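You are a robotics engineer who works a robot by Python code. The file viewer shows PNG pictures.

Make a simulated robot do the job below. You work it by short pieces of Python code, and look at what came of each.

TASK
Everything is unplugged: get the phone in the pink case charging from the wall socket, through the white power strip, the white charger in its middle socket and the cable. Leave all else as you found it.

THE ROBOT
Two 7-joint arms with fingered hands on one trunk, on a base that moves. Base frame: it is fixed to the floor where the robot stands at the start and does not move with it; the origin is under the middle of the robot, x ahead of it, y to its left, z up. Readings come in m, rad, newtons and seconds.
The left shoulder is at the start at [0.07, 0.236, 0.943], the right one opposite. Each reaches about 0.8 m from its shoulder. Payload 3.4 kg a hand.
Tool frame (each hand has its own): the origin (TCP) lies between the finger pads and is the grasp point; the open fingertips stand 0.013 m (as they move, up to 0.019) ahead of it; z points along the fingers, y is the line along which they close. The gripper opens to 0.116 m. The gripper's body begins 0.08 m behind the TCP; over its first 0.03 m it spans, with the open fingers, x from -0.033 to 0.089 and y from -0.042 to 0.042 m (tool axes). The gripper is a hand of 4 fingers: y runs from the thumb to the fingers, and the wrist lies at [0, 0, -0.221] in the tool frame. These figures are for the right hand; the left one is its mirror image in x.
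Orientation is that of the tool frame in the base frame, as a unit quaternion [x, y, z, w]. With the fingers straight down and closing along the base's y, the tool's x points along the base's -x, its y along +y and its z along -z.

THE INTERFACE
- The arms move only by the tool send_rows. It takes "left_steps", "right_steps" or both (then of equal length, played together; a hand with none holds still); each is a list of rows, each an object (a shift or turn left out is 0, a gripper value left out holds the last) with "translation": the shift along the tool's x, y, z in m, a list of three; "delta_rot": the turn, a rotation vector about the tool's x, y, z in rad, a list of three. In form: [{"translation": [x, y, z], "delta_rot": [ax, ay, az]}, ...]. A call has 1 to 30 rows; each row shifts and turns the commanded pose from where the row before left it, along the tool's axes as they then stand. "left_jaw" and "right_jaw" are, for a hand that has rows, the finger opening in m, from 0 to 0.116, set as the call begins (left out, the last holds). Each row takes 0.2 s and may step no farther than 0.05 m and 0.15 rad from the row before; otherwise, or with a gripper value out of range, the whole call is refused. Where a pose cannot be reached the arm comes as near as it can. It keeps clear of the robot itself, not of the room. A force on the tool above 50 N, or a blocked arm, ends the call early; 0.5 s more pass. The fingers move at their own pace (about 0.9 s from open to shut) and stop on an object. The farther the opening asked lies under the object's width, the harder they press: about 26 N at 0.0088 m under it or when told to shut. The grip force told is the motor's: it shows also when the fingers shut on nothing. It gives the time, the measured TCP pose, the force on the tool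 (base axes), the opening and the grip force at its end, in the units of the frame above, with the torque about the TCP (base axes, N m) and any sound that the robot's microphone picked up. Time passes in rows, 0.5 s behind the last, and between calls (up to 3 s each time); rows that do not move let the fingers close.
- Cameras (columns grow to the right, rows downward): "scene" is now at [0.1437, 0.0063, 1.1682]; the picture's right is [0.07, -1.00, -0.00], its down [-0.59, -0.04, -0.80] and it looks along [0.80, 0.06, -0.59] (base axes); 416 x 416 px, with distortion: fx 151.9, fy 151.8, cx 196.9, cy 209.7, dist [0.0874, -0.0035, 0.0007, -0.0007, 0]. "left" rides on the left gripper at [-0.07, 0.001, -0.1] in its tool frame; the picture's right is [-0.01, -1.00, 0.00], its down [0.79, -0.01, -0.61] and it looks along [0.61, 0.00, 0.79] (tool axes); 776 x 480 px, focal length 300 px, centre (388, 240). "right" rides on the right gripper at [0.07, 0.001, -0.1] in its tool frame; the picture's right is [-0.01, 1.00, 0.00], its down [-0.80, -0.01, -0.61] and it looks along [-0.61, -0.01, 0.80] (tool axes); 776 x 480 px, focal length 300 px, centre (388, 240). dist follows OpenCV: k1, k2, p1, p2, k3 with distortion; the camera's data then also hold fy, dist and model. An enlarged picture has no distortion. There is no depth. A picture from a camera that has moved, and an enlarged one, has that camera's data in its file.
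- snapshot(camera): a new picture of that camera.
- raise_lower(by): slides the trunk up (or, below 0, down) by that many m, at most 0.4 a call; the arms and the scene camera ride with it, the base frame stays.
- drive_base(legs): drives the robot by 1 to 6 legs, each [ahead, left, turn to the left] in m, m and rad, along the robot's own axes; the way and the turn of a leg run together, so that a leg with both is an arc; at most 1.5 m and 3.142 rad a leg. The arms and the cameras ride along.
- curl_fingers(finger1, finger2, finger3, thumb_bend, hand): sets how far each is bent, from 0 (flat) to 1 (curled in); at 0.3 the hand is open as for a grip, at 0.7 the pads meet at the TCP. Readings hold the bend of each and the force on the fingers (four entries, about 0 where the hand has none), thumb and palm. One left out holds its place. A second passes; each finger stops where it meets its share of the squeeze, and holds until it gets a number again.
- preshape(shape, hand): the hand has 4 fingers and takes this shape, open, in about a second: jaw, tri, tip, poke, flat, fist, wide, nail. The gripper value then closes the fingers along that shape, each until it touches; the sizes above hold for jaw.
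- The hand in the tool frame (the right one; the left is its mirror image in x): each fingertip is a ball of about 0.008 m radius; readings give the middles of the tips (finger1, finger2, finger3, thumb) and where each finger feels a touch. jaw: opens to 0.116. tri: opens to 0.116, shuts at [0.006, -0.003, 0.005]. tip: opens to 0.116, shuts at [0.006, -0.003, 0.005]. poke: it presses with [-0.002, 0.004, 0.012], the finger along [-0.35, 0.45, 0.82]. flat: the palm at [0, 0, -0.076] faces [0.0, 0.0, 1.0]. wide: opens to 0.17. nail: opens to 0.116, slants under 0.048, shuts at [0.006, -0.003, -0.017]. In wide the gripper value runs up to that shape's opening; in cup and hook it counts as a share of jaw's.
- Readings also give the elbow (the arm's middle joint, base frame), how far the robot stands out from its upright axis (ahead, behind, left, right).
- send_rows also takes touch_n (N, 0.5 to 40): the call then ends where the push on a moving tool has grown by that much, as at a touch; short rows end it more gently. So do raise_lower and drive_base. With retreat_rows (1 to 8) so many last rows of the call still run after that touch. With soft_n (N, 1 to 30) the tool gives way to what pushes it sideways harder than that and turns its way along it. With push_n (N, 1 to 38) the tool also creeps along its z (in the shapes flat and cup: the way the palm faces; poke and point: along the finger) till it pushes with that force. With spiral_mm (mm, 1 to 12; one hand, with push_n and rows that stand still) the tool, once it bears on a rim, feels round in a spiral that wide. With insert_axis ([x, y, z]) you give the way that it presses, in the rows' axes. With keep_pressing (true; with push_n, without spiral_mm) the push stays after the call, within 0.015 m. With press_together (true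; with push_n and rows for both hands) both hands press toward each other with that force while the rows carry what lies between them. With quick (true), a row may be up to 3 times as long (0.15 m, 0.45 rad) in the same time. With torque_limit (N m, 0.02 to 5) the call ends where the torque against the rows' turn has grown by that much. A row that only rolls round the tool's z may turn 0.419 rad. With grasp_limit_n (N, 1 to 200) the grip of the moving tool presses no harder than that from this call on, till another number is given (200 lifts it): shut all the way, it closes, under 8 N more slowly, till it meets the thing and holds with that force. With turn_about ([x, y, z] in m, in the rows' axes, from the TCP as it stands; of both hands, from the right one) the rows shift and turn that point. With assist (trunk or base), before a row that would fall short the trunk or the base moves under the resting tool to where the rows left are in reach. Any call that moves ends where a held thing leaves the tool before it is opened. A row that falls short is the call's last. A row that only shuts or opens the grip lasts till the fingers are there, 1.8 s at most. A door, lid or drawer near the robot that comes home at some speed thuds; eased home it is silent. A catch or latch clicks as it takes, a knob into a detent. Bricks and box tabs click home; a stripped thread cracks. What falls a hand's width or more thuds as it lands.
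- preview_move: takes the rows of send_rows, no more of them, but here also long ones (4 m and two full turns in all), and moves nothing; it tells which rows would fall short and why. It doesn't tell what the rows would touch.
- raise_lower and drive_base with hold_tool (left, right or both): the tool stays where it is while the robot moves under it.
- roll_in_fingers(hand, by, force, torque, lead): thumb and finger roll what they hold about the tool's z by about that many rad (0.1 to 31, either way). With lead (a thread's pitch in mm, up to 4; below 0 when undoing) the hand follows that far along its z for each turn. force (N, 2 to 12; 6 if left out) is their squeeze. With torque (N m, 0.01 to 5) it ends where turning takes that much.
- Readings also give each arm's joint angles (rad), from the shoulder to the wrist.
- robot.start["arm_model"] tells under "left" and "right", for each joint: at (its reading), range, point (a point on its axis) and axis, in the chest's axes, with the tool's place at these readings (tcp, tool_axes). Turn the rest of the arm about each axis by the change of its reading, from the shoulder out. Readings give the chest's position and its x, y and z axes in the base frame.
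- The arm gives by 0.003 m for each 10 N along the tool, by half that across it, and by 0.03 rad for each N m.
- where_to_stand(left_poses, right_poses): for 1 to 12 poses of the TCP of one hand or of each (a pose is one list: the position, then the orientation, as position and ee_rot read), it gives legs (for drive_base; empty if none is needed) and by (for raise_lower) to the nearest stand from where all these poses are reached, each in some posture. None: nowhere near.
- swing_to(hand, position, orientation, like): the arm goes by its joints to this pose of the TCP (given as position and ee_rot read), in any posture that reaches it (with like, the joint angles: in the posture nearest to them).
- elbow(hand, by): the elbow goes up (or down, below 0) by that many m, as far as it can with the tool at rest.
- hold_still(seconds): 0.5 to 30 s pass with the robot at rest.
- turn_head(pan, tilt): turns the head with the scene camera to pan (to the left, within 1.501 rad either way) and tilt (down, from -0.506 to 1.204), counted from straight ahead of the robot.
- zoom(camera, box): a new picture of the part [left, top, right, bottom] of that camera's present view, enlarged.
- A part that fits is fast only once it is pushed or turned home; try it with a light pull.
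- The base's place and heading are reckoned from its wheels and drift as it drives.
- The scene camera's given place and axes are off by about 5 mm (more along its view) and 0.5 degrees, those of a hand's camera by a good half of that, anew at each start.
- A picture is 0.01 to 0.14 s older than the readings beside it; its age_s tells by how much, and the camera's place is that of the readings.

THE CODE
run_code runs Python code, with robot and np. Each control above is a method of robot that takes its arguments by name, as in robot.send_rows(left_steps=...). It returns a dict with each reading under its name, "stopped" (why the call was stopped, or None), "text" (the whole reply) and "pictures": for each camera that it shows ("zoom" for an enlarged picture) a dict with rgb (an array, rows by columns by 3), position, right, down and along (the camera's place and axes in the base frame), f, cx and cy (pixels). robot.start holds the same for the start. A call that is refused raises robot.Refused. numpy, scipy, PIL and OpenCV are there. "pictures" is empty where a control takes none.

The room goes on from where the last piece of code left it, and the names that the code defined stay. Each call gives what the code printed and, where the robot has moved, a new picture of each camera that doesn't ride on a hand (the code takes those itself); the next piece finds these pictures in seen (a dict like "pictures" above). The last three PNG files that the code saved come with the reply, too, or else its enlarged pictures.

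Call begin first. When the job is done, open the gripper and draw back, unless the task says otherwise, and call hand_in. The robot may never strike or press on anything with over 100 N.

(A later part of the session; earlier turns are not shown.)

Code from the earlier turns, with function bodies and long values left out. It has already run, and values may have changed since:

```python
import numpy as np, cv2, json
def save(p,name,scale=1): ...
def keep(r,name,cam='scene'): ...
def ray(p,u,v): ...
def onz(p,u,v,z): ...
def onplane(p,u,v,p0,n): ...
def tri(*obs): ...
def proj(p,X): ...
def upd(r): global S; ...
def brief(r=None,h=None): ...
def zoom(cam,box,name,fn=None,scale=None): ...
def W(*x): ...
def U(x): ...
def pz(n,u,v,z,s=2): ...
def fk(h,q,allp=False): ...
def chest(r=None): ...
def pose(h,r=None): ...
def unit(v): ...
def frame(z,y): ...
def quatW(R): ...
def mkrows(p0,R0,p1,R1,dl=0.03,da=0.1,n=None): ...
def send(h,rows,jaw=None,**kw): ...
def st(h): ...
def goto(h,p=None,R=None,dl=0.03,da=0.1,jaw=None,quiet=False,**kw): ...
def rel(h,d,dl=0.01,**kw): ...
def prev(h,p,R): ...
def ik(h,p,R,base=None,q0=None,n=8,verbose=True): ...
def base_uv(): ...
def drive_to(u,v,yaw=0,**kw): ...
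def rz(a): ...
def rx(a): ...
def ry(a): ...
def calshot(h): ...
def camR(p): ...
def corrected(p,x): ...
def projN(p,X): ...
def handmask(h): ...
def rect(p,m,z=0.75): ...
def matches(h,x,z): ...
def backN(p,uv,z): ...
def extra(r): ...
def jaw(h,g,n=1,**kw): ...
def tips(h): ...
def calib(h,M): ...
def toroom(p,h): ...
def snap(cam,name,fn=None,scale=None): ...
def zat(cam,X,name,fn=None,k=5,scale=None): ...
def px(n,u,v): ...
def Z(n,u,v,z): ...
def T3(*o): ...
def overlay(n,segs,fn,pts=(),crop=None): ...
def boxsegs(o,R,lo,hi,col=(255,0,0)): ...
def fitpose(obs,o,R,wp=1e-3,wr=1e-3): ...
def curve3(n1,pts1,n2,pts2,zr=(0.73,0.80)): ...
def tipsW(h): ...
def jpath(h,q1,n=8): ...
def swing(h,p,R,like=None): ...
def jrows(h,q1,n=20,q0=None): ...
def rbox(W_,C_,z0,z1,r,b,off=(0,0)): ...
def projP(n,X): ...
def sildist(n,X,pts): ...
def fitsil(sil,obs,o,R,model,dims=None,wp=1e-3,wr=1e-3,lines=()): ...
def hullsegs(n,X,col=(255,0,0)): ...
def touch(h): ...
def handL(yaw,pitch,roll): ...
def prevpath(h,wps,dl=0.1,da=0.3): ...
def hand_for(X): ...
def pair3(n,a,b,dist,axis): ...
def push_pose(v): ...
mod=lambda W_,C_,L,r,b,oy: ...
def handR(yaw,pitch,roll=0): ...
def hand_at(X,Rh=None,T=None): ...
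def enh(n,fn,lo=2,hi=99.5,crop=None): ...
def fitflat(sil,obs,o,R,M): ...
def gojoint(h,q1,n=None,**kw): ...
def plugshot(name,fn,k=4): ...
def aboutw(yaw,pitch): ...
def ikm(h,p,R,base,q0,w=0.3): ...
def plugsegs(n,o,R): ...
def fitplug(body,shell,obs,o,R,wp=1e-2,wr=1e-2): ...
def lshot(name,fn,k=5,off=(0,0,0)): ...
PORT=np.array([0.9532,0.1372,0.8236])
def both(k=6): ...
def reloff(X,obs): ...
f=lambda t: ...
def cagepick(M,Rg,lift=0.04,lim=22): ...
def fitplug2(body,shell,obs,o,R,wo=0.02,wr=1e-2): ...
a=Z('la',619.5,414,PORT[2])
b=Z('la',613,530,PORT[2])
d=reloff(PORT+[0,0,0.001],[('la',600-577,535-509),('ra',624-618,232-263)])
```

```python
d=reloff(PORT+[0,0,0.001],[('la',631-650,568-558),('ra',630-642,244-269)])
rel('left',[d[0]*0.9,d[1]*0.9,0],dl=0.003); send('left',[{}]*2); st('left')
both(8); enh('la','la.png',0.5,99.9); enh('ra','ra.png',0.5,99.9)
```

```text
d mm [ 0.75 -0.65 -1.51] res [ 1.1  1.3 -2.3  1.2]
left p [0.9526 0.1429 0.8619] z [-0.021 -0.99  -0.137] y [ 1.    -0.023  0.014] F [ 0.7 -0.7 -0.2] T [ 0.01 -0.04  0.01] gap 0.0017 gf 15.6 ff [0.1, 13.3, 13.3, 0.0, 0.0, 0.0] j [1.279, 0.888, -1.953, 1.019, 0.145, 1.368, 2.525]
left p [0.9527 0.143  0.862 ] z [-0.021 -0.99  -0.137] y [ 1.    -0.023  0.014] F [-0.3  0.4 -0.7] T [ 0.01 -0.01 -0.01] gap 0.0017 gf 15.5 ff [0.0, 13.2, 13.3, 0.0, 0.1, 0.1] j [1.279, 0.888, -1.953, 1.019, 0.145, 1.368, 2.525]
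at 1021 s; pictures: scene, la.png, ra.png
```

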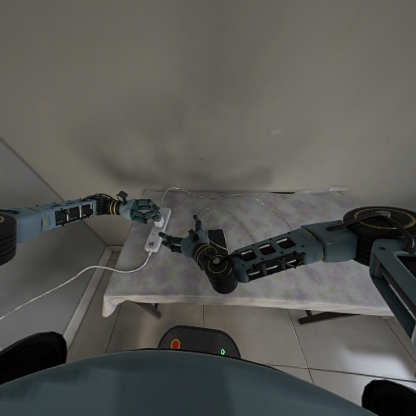

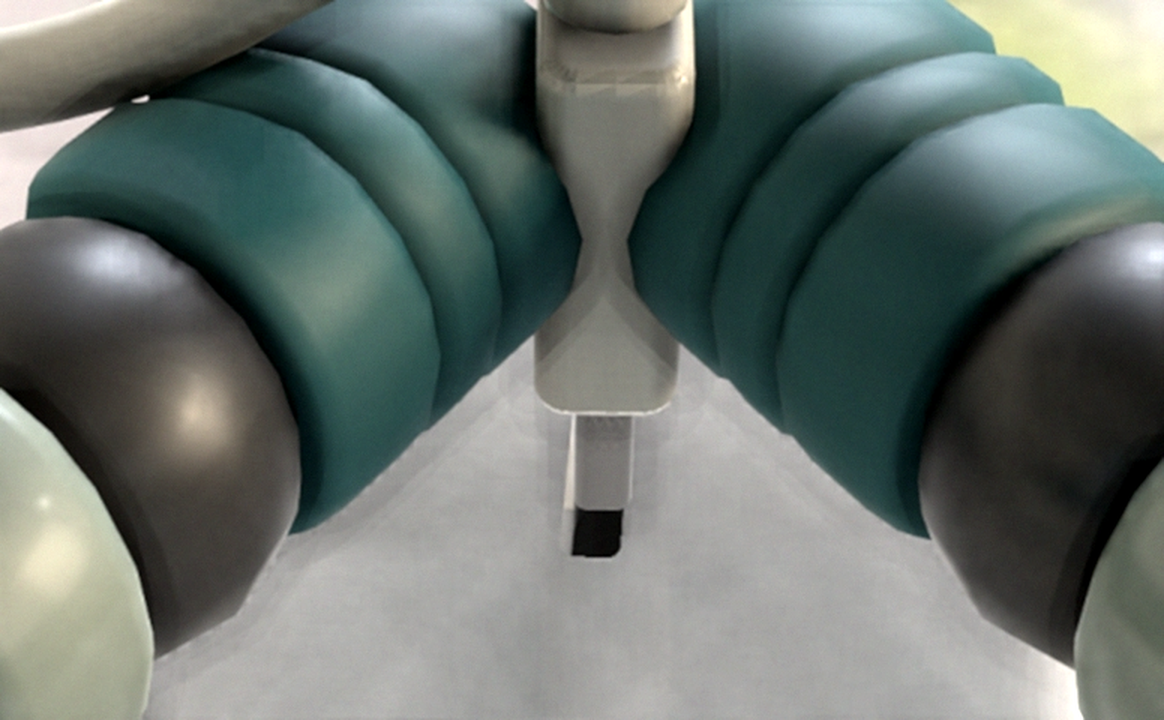

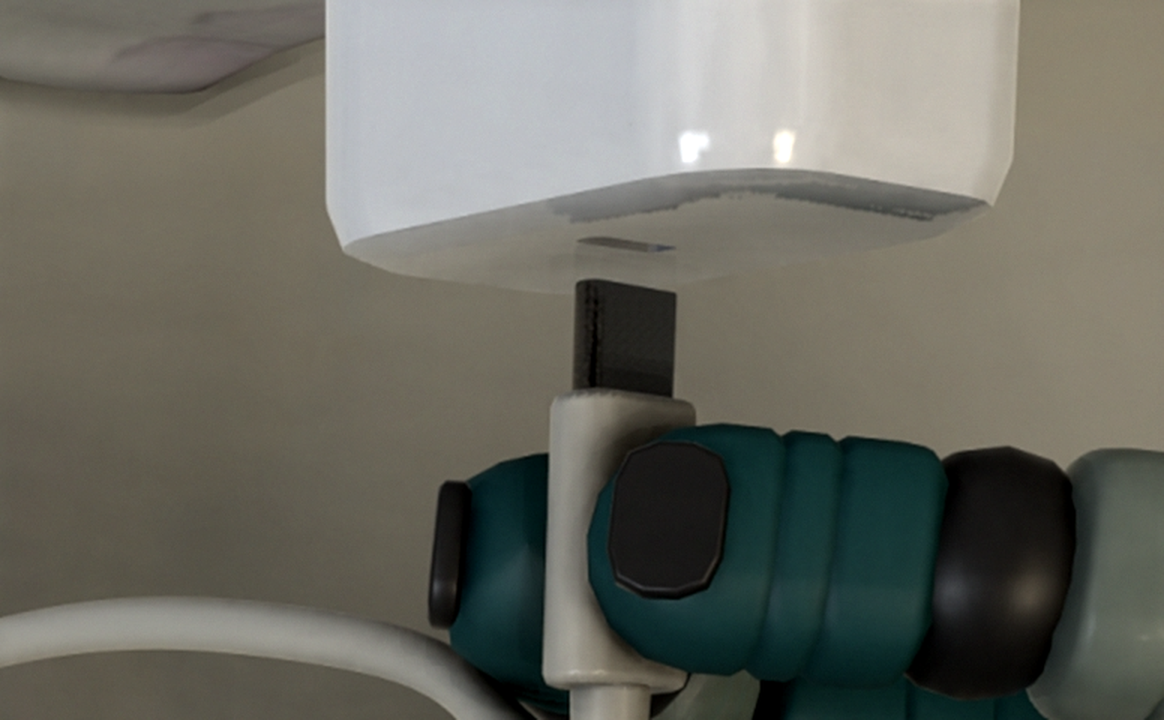

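```python
d=reloff(PORT+[0,0,0.001],[('la',590-602,556-510),('ra',630-626,244-285)])
p0,R0=pose('left')
rows=[{'translation':(R0.T@np.array([d[0],d[1],-0.0005])).tolist()}]+[{'translation':(R0.T@np.array([0,0,-0.0006])).tolist()}]*7
r=send('left',rows,touch_n=2.0); st('left')
both(8); enh('la','la.png',0.5,99.9); enh('ra','ra.png',0.5,99.9)
```

```text
d mm [ 0.47  0.48 -2.55] res [ 1.2  1.3 -2.4  1.2]
STOPPED: stopped in row 8 (left hand): the force on the tool changed by as much as was asked; the commanded pose now lies on the row's line, as far along as the tool got
  >> stopped in row 8 (left hand): the force on the tool changed by as much as was asked; the commanded pose now lies on the row's line, as far along as the tool got
left p [0.9535 0.143  0.8581] z [-0.027 -0.99  -0.139] y [ 0.999 -0.029  0.014] F [-0.9  0.4  1.1] T [0.05 0.05 0.02] gap 0.0017 gf 14.8 ff [0.0, 13.4, 13.9, 0.0, 0.0, 0.1] j [1.271, 0.876, -1.95, 0.995, 0.147, 1.381, 2.522]
at 1023 s; pictures: scene, la.png, ra.png
```

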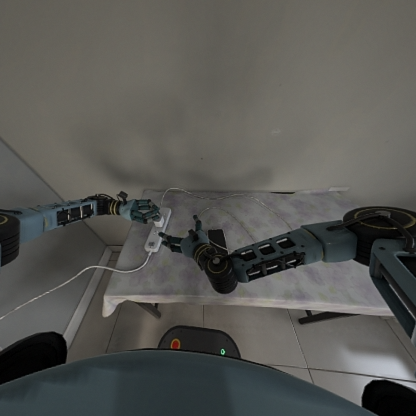

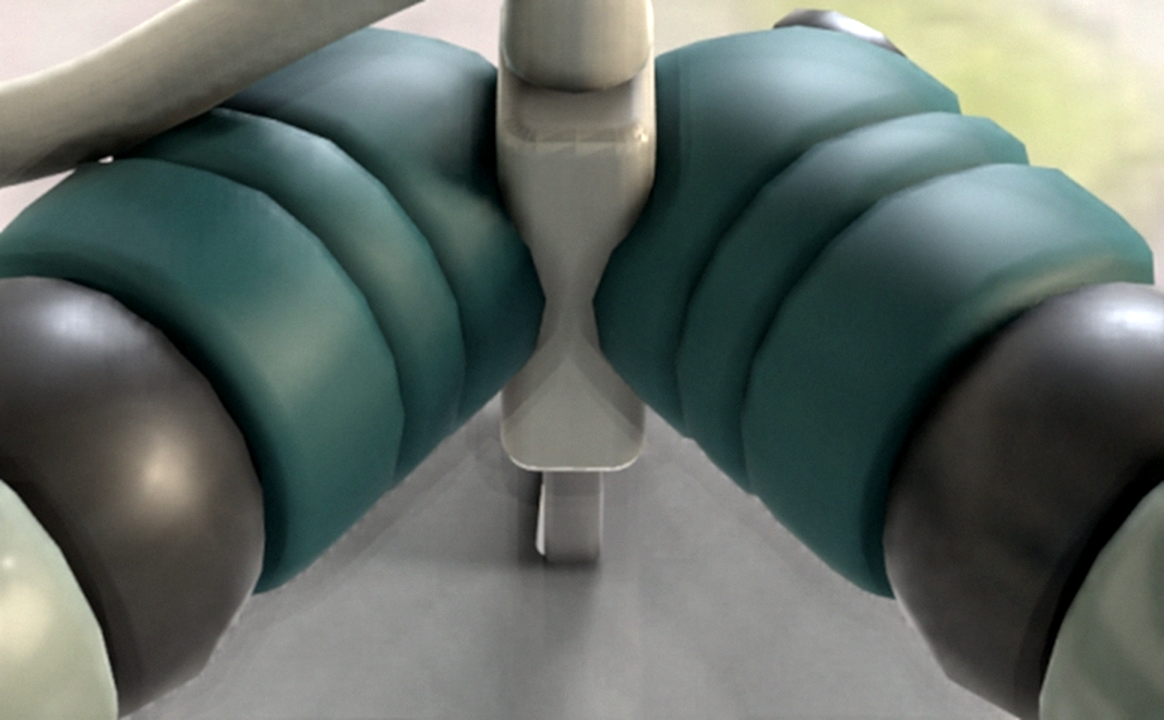

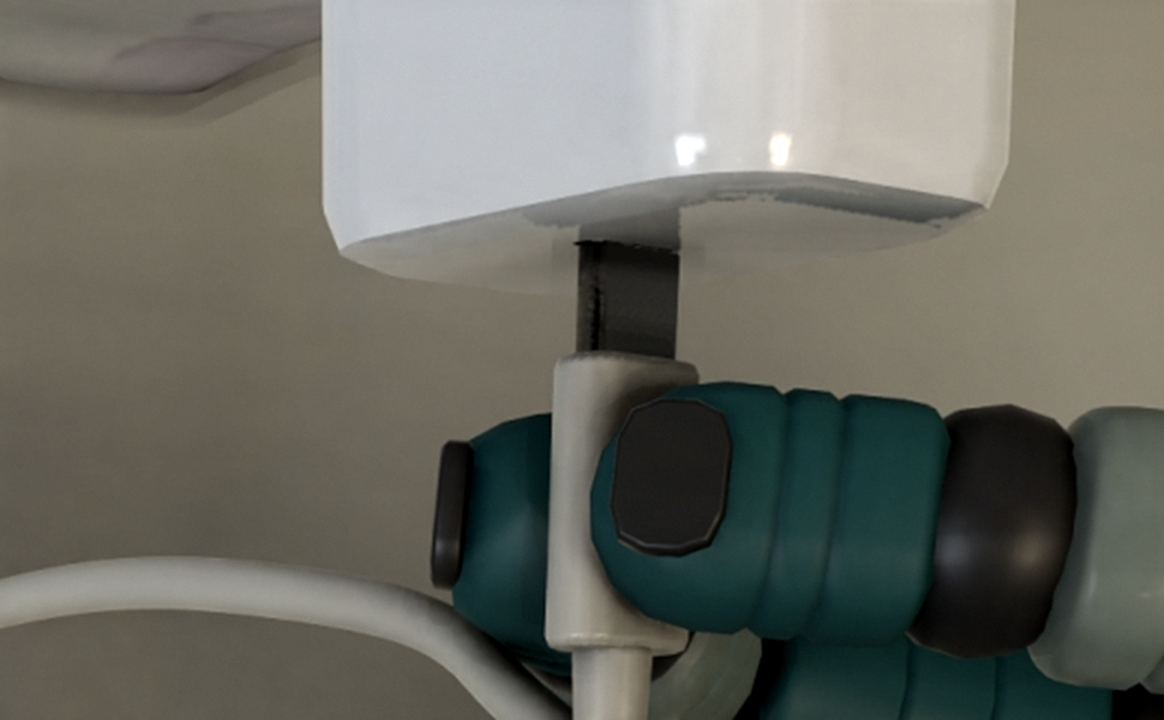

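```python
def wig(h,ds,axis,push,**kw):
    p0,R0=pose(h)
    rows=[{'translation':(R0.T@(np.array(d,float)/1000)).tolist()} for d in ds]
    r=send(h,rows,push_n=push,insert_axis=(R0.T@np.array(axis,float)).tolist(),**kw); st(h); print('moved mm',((pose(h)[0]-p0)*1000).round(1)); return r
wig('left',[(0.25,0,0),(0.25,-0.15,0),(0,0,0),(0,0,0),(0,0,0)],[0,0,-1],2)
both(8); enh('la','la.png',0.5,99.9); enh('ra','ra.png',0.5,99.9)
```

```text
left p [0.9536 0.1429 0.8579] z [-0.022 -0.99  -0.138] y [ 1.    -0.024  0.015] F [-0.8  0.   2.2] T [ 0.01  0.   -0.04] gap 0.0017 gf 15.5 ff [0.0, 13.5, 14.0, 0.1, 0.0, 0.1] j [1.269, 0.874, -1.95, 0.993, 0.147, 1.381, 2.522]
moved mm [ 0.  -0.1 -0.2]
at 1024 s; pictures: scene, la.png, ra.png
```

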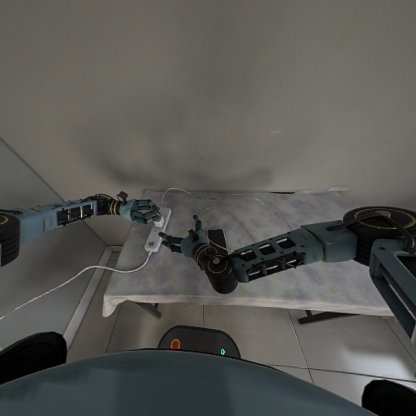

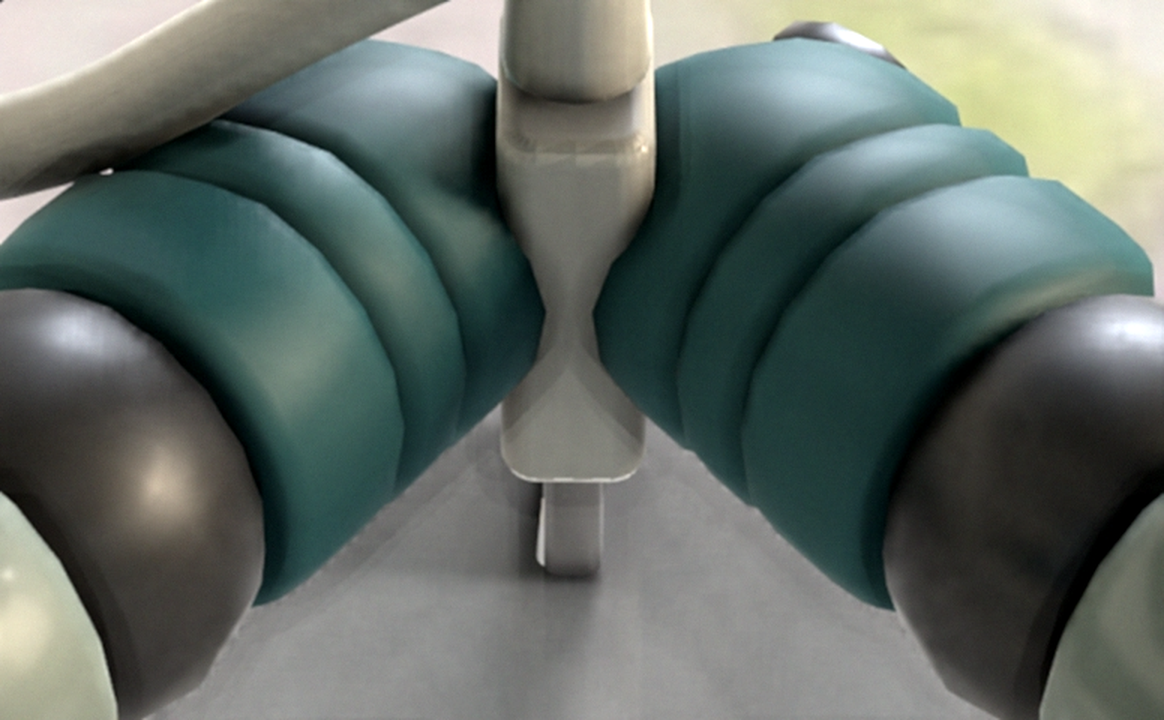

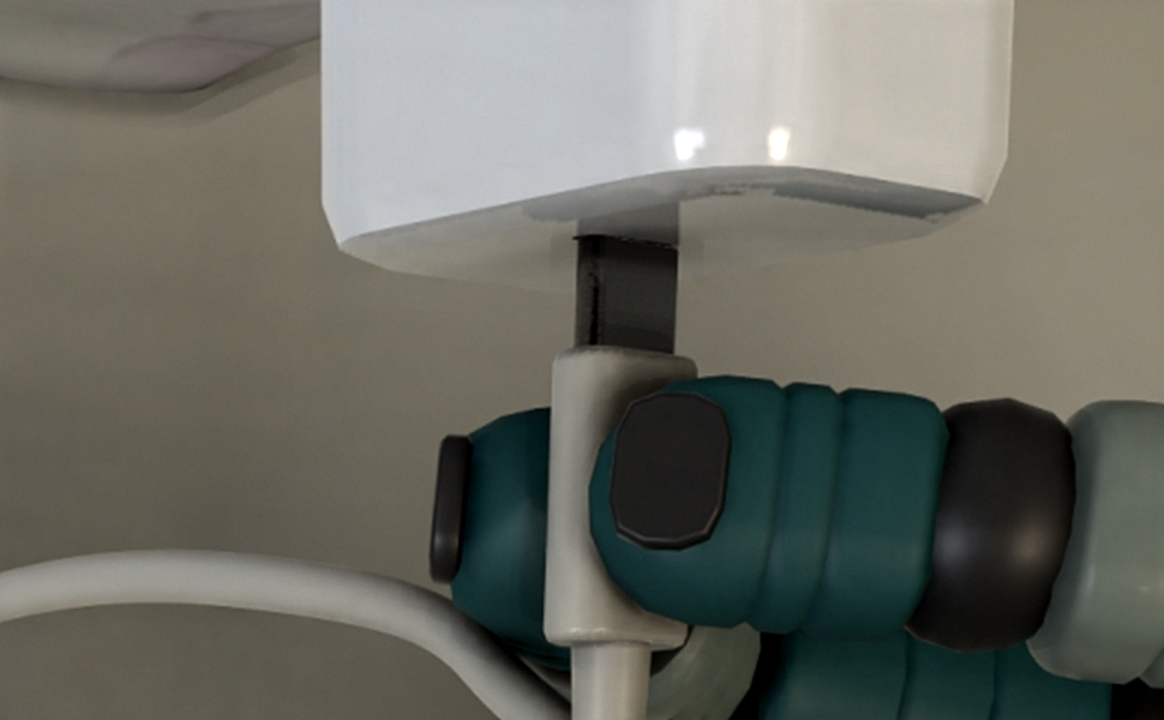

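```python
wig('left',[(0.2,-0.1,0),(0.2,-0.1,0),(0.2,0,0),(0,0,0),(0,0,0),(0,0,0)],[0,0,-1],1.5)
both(8); enh('la','la.png',0.5,99.9); enh('ra','ra.png',0.5,99.9)
```

```text
left p [0.9536 0.1428 0.8581] z [-0.022 -0.99  -0.138] y [ 1.    -0.024  0.015] F [-0.6 -0.1  2.5] T [ 0.02  0.   -0.03] gap 0.0017 gf 15.1 ff [0.0, 13.3, 14.0, 0.0, 0.0, 0.0] j [1.269, 0.876, -1.95, 0.995, 0.147, 1.379, 2.522]
moved mm [ 0.  -0.1  0.2]
at 1025 s; pictures: scene, la.png, ra.png
```

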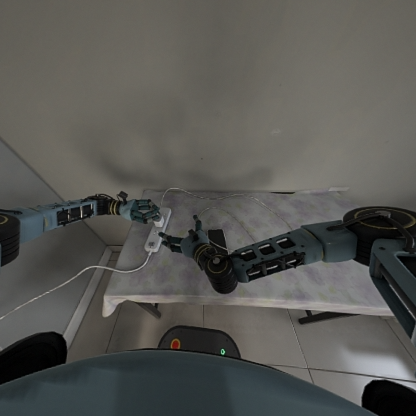

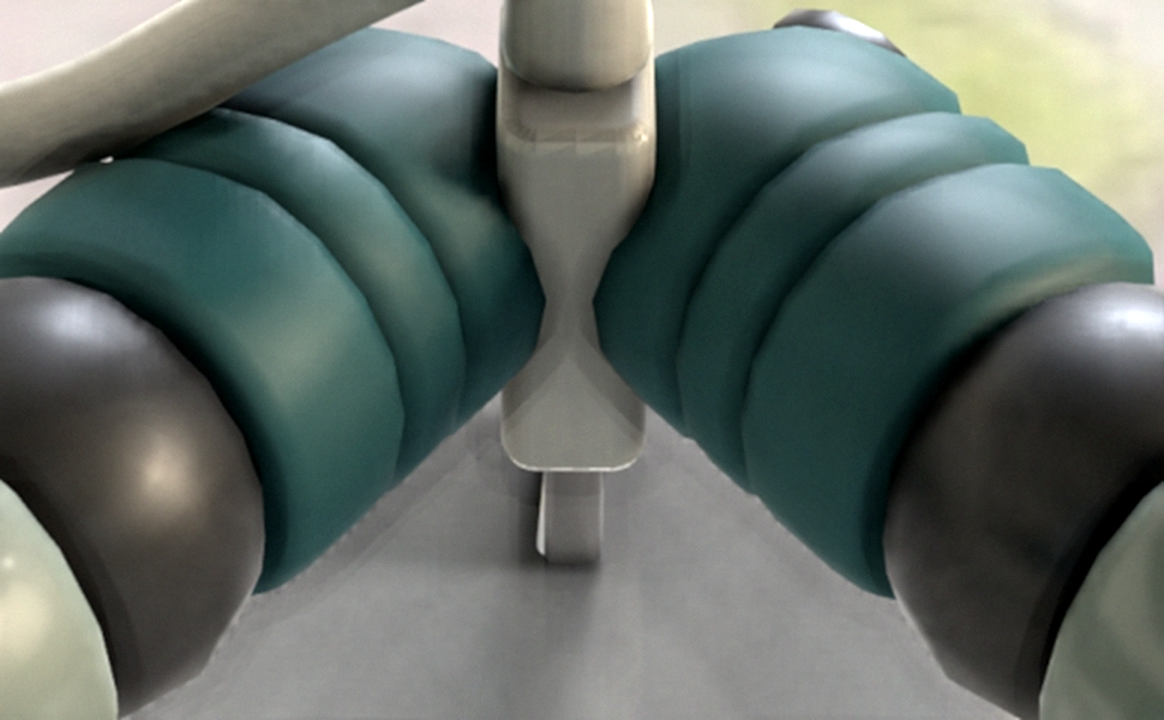

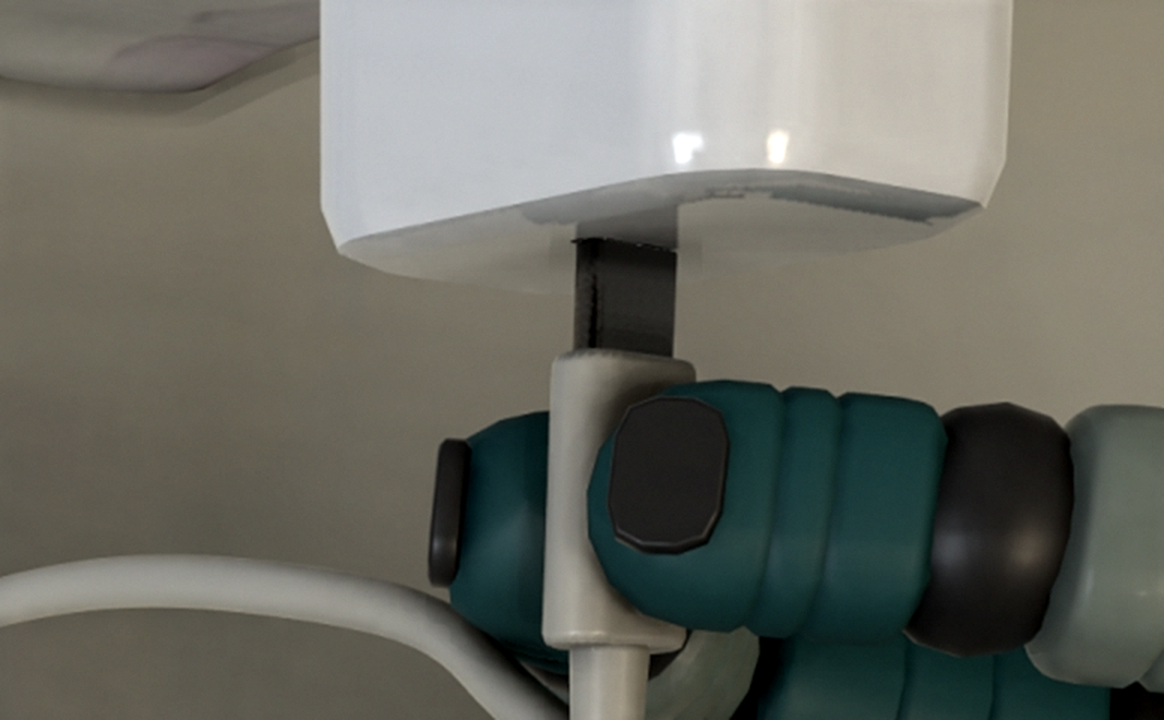

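```python
p0,R0=pose('left')
ax=R0.T@np.array([0,0,1.0])
rows=[{'delta_rot':(ax*np.radians(-0.7)).tolist(),'translation':(R0.T@np.array([0.00012,0,0])).tolist()}]*4+[{}]*3
r=send('left',rows,push_n=1.5,insert_axis=(-ax).tolist(),turn_about=[0.035,0,0.0095]); st('left')
both(8); enh('la','la.png',0.5,99.9); enh('ra','ra.png',0.5,99.9)
```

```text
left p [0.9545 0.1424 0.859 ] z [-0.064 -0.989 -0.136] y [ 0.998 -0.066  0.011] F [-0.8 -0.1  1.5] T [ 0.    0.04 -0.02] gap 0.0017 gf 15.0 ff [0.1, 13.4, 14.2, 0.1, 0.0, 0.0] j [1.262, 0.824, -1.95, 0.906, 0.138, 1.454, 2.534]
at 1027 s; pictures: scene, la.png, ra.png
```

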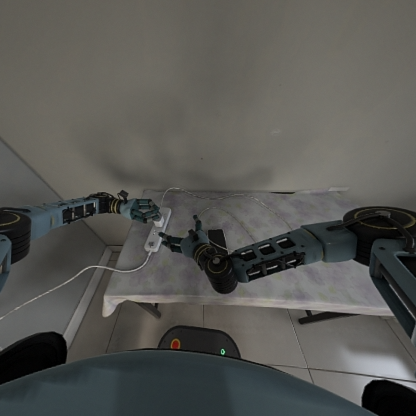

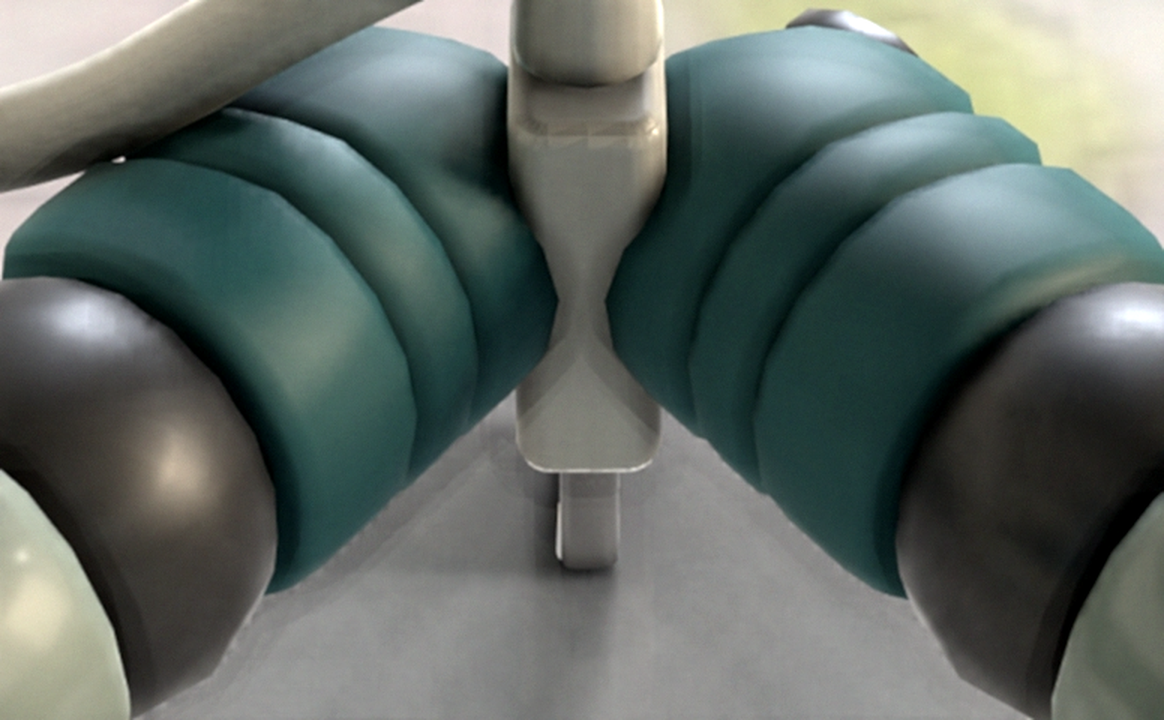

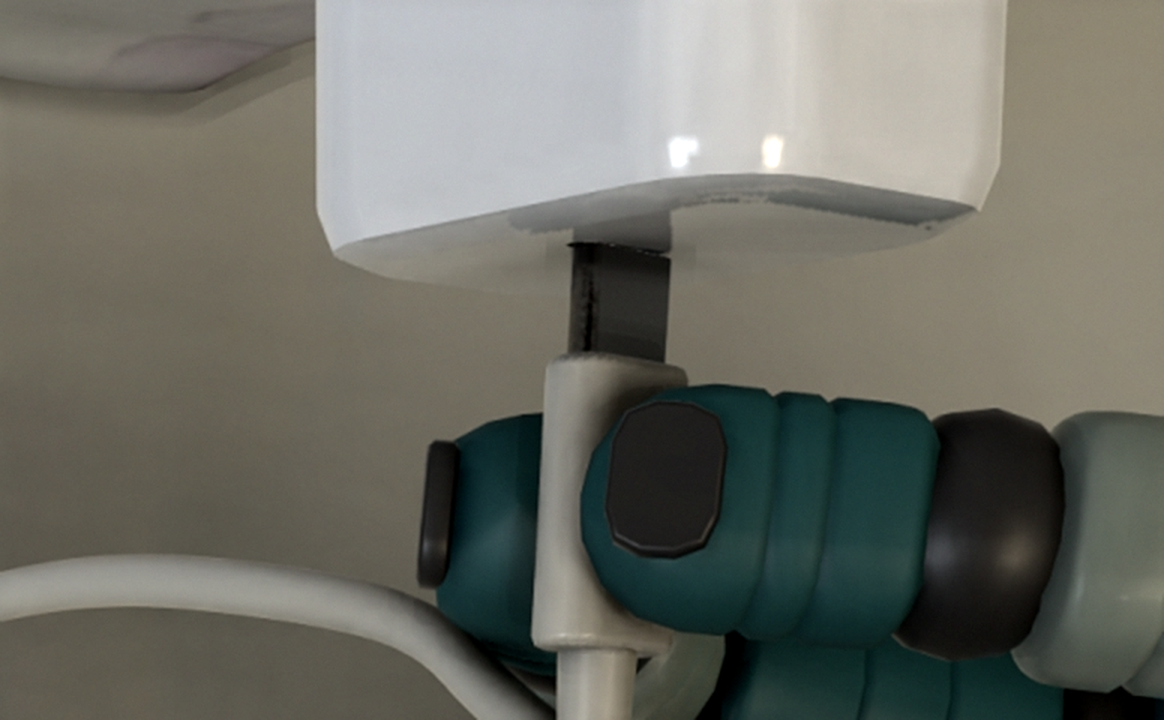

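```python
wig('left',[(-0.1,-0.3,0),(0,-0.3,0),(0,-0.3,0),(0,0,0),(0,0,0),(0,0,0)],[0,0,-1],1.0)
both(8); enh('la','la.png',0.5,99.9); enh('ra','ra.png',0.5,99.9)
```

```text
left p [0.9548 0.1428 0.8587] z [-0.063 -0.989 -0.137] y [ 0.998 -0.065  0.01 ] F [-0.5  0.4 -0.1] T [-0.01  0.06 -0.02] gap 0.0017 gf 14.9 ff [0.0, 13.4, 14.4, 0.1, 0.1, 0.0] j [1.264, 0.824, -1.95, 0.911, 0.138, 1.45, 2.534]
moved mm [ 0.3  0.4 -0.3]
at 1028 s; pictures: scene, la.png, ra.png
```

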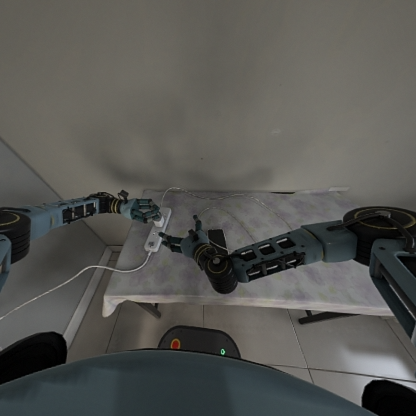

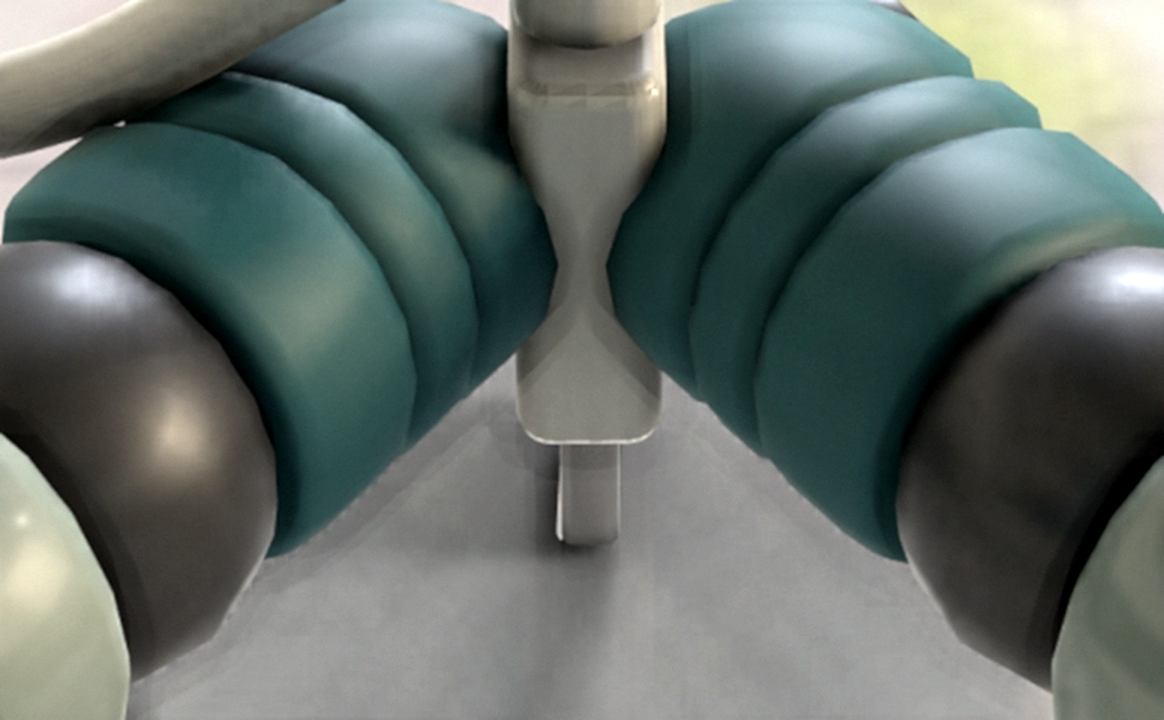

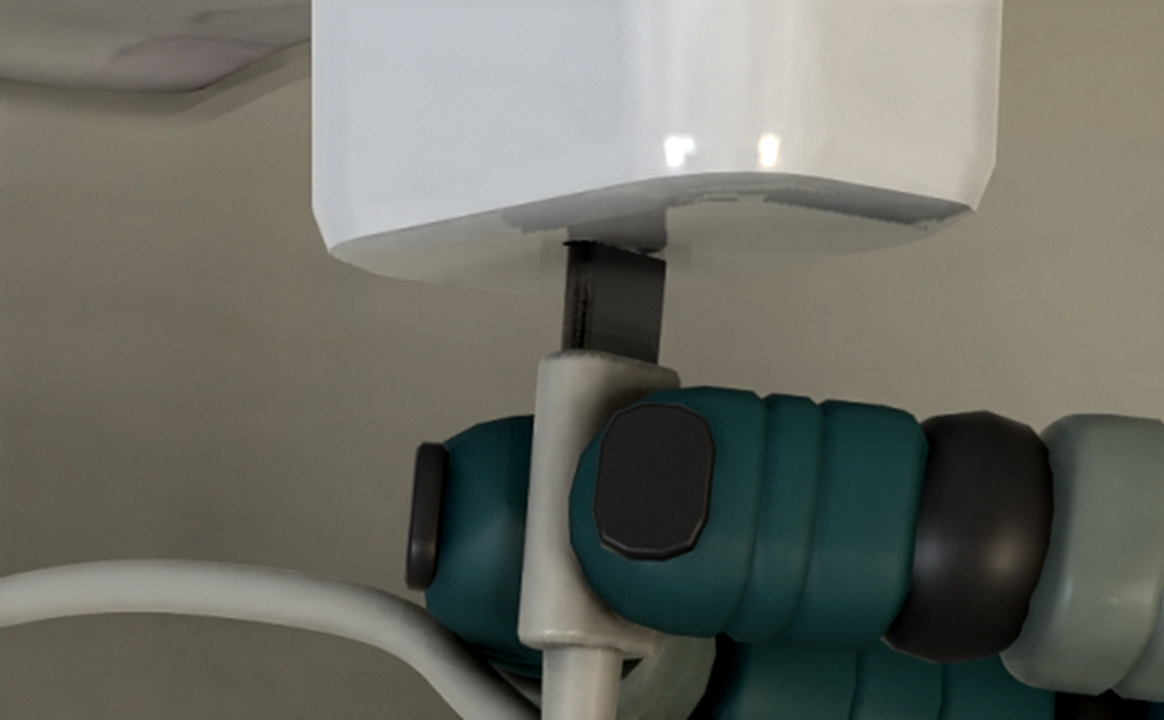

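```python
wig('left',[(0,0.3,0),(0,0.3,0),(0,0.3,0),(0,0.1,0),(0,0,0),(0,0,0)],[0,0,-1],2.0)
both(8); enh('la','la.png',0.5,99.9); enh('ra','ra.png',0.5,99.9)
```

```text
left p [0.9537 0.1439 0.8584] z [-0.065 -0.989 -0.135] y [ 0.998 -0.067  0.01 ] F [-0.6  0.1  2.5] T [ 0.01  0.03 -0.01] gap 0.0017 gf 14.9 ff [0.0, 13.5, 14.3, 0.0, 0.0, 0.0] j [1.26, 0.822, -1.95, 0.902, 0.138, 1.456, 2.532]
moved mm [-1.1  1.1 -0.3]
at 1030 s; pictures: scene, la.png, ra.png
```

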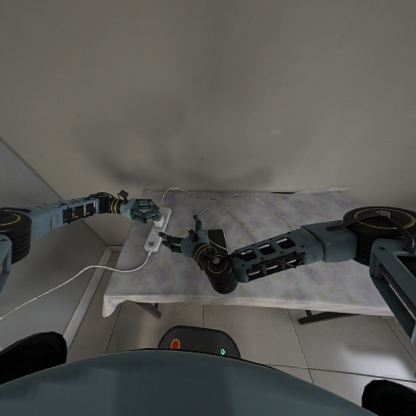

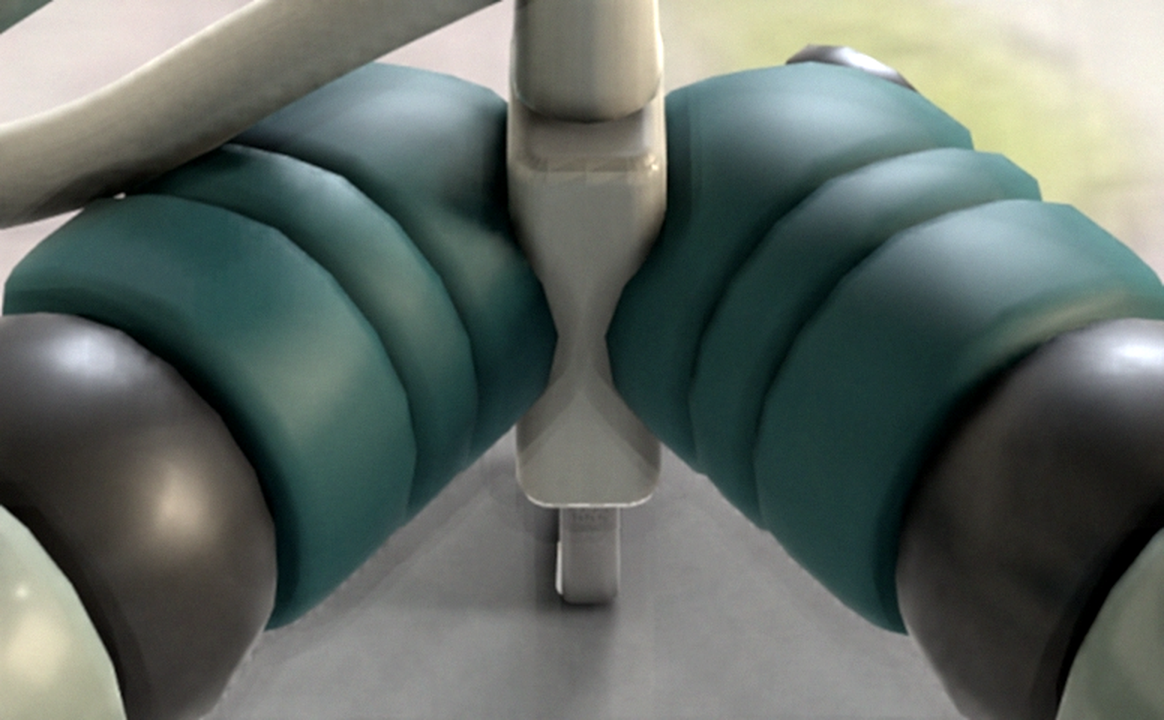

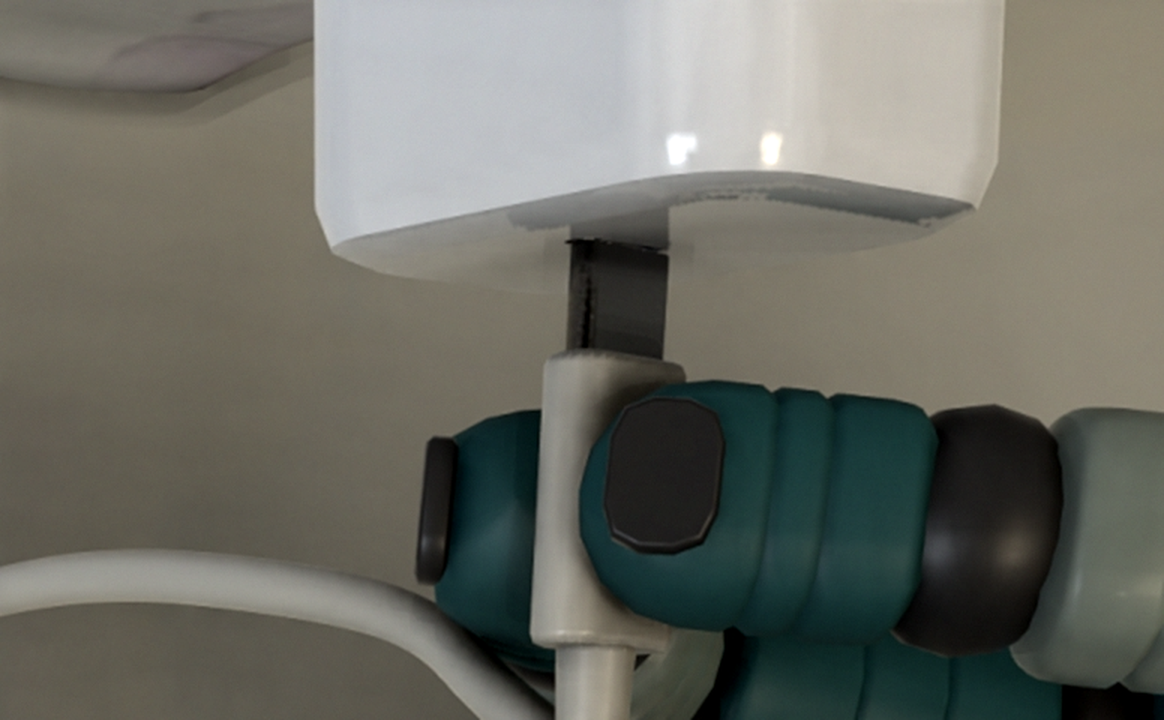

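```python
rel('left',[0,0,0.0012],dl=0.0006); send('left',[{}]); st('left')
both(8); enh('la','la.png',0.5,99.9); enh('ra','ra.png',0.5,99.9)
```

```text
left p [0.9537 0.1439 0.8587] z [-0.065 -0.989 -0.135] y [ 0.998 -0.067  0.01 ] F [-0.5 -0.2  2.1] T [-0.01  0.07  0.01] gap 0.0017 gf 15.0 ff [0.0, 13.4, 14.2, 0.0, 0.0, 0.0] j [1.262, 0.822, -1.95, 0.906, 0.138, 1.456, 2.534]
left p [0.9537 0.1439 0.8587] z [-0.065 -0.989 -0.135] y [ 0.998 -0.067  0.01 ] F [-0.8 -0.1  0.3] T [0.04 0.01 0.01] gap 0.0017 gf 14.9 ff [0.1, 13.4, 14.2, 0.0, 0.0, 0.0] j [1.262, 0.824, -1.95, 0.906, 0.138, 1.456, 2.534]
at 1031 s; pictures: scene, la.png, ra.png
```

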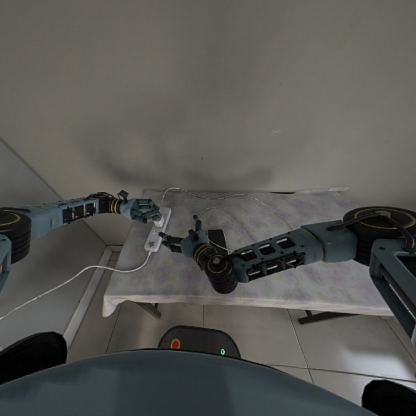

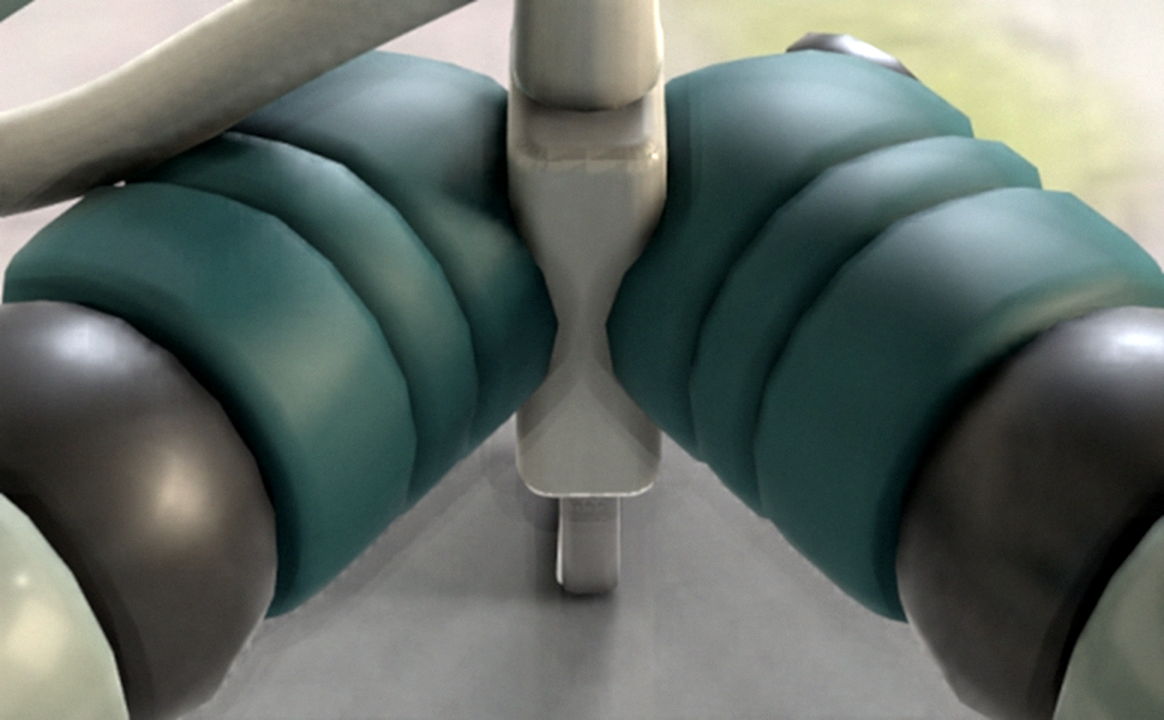

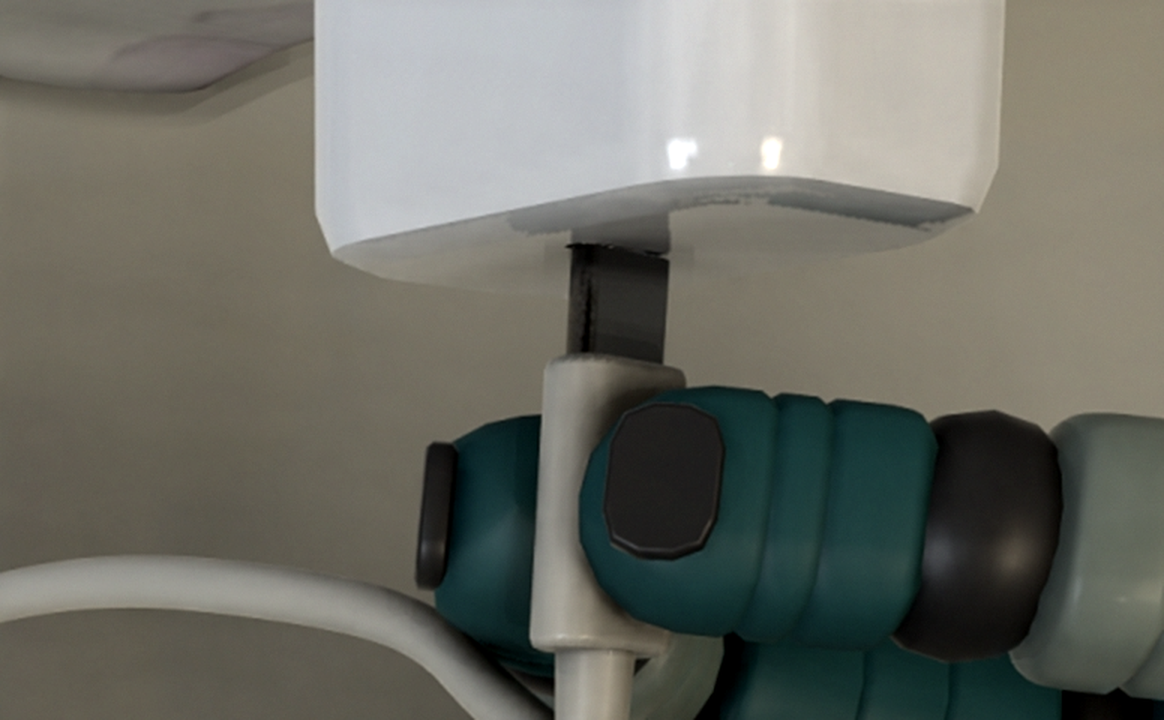

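```python
rel('left',[0,0,0.0012],dl=0.0006); send('left',[{}]); st('left')
both(8); enh('la','la.png',0.5,99.9); enh('ra','ra.png',0.5,99.9)
```

```text
left p [0.954  0.1442 0.8602] z [-0.065 -0.989 -0.135] y [ 0.998 -0.067  0.01 ] F [ 0.1 -0.3 -0.5] T [-0.03  0.   -0.04] gap 0.0017 gf 15.1 ff [0.0, 13.7, 13.8, 0.1, 0.1, 0.0] j [1.265, 0.829, -1.95, 0.913, 0.136, 1.452, 2.534]
left p [0.9541 0.1443 0.8604] z [-0.064 -0.989 -0.136] y [ 0.998 -0.066  0.011] F [-0.7 -1.  -0.1] T [-0.01 -0.02 -0.01] gap 0.0017 gf 14.7 ff [0.1, 13.8, 13.9, 0.0, 0.1, 0.1] j [1.265, 0.829, -1.948, 0.913, 0.136, 1.454, 2.534]
at 1032 s; pictures: scene, la.png, ra.png
```

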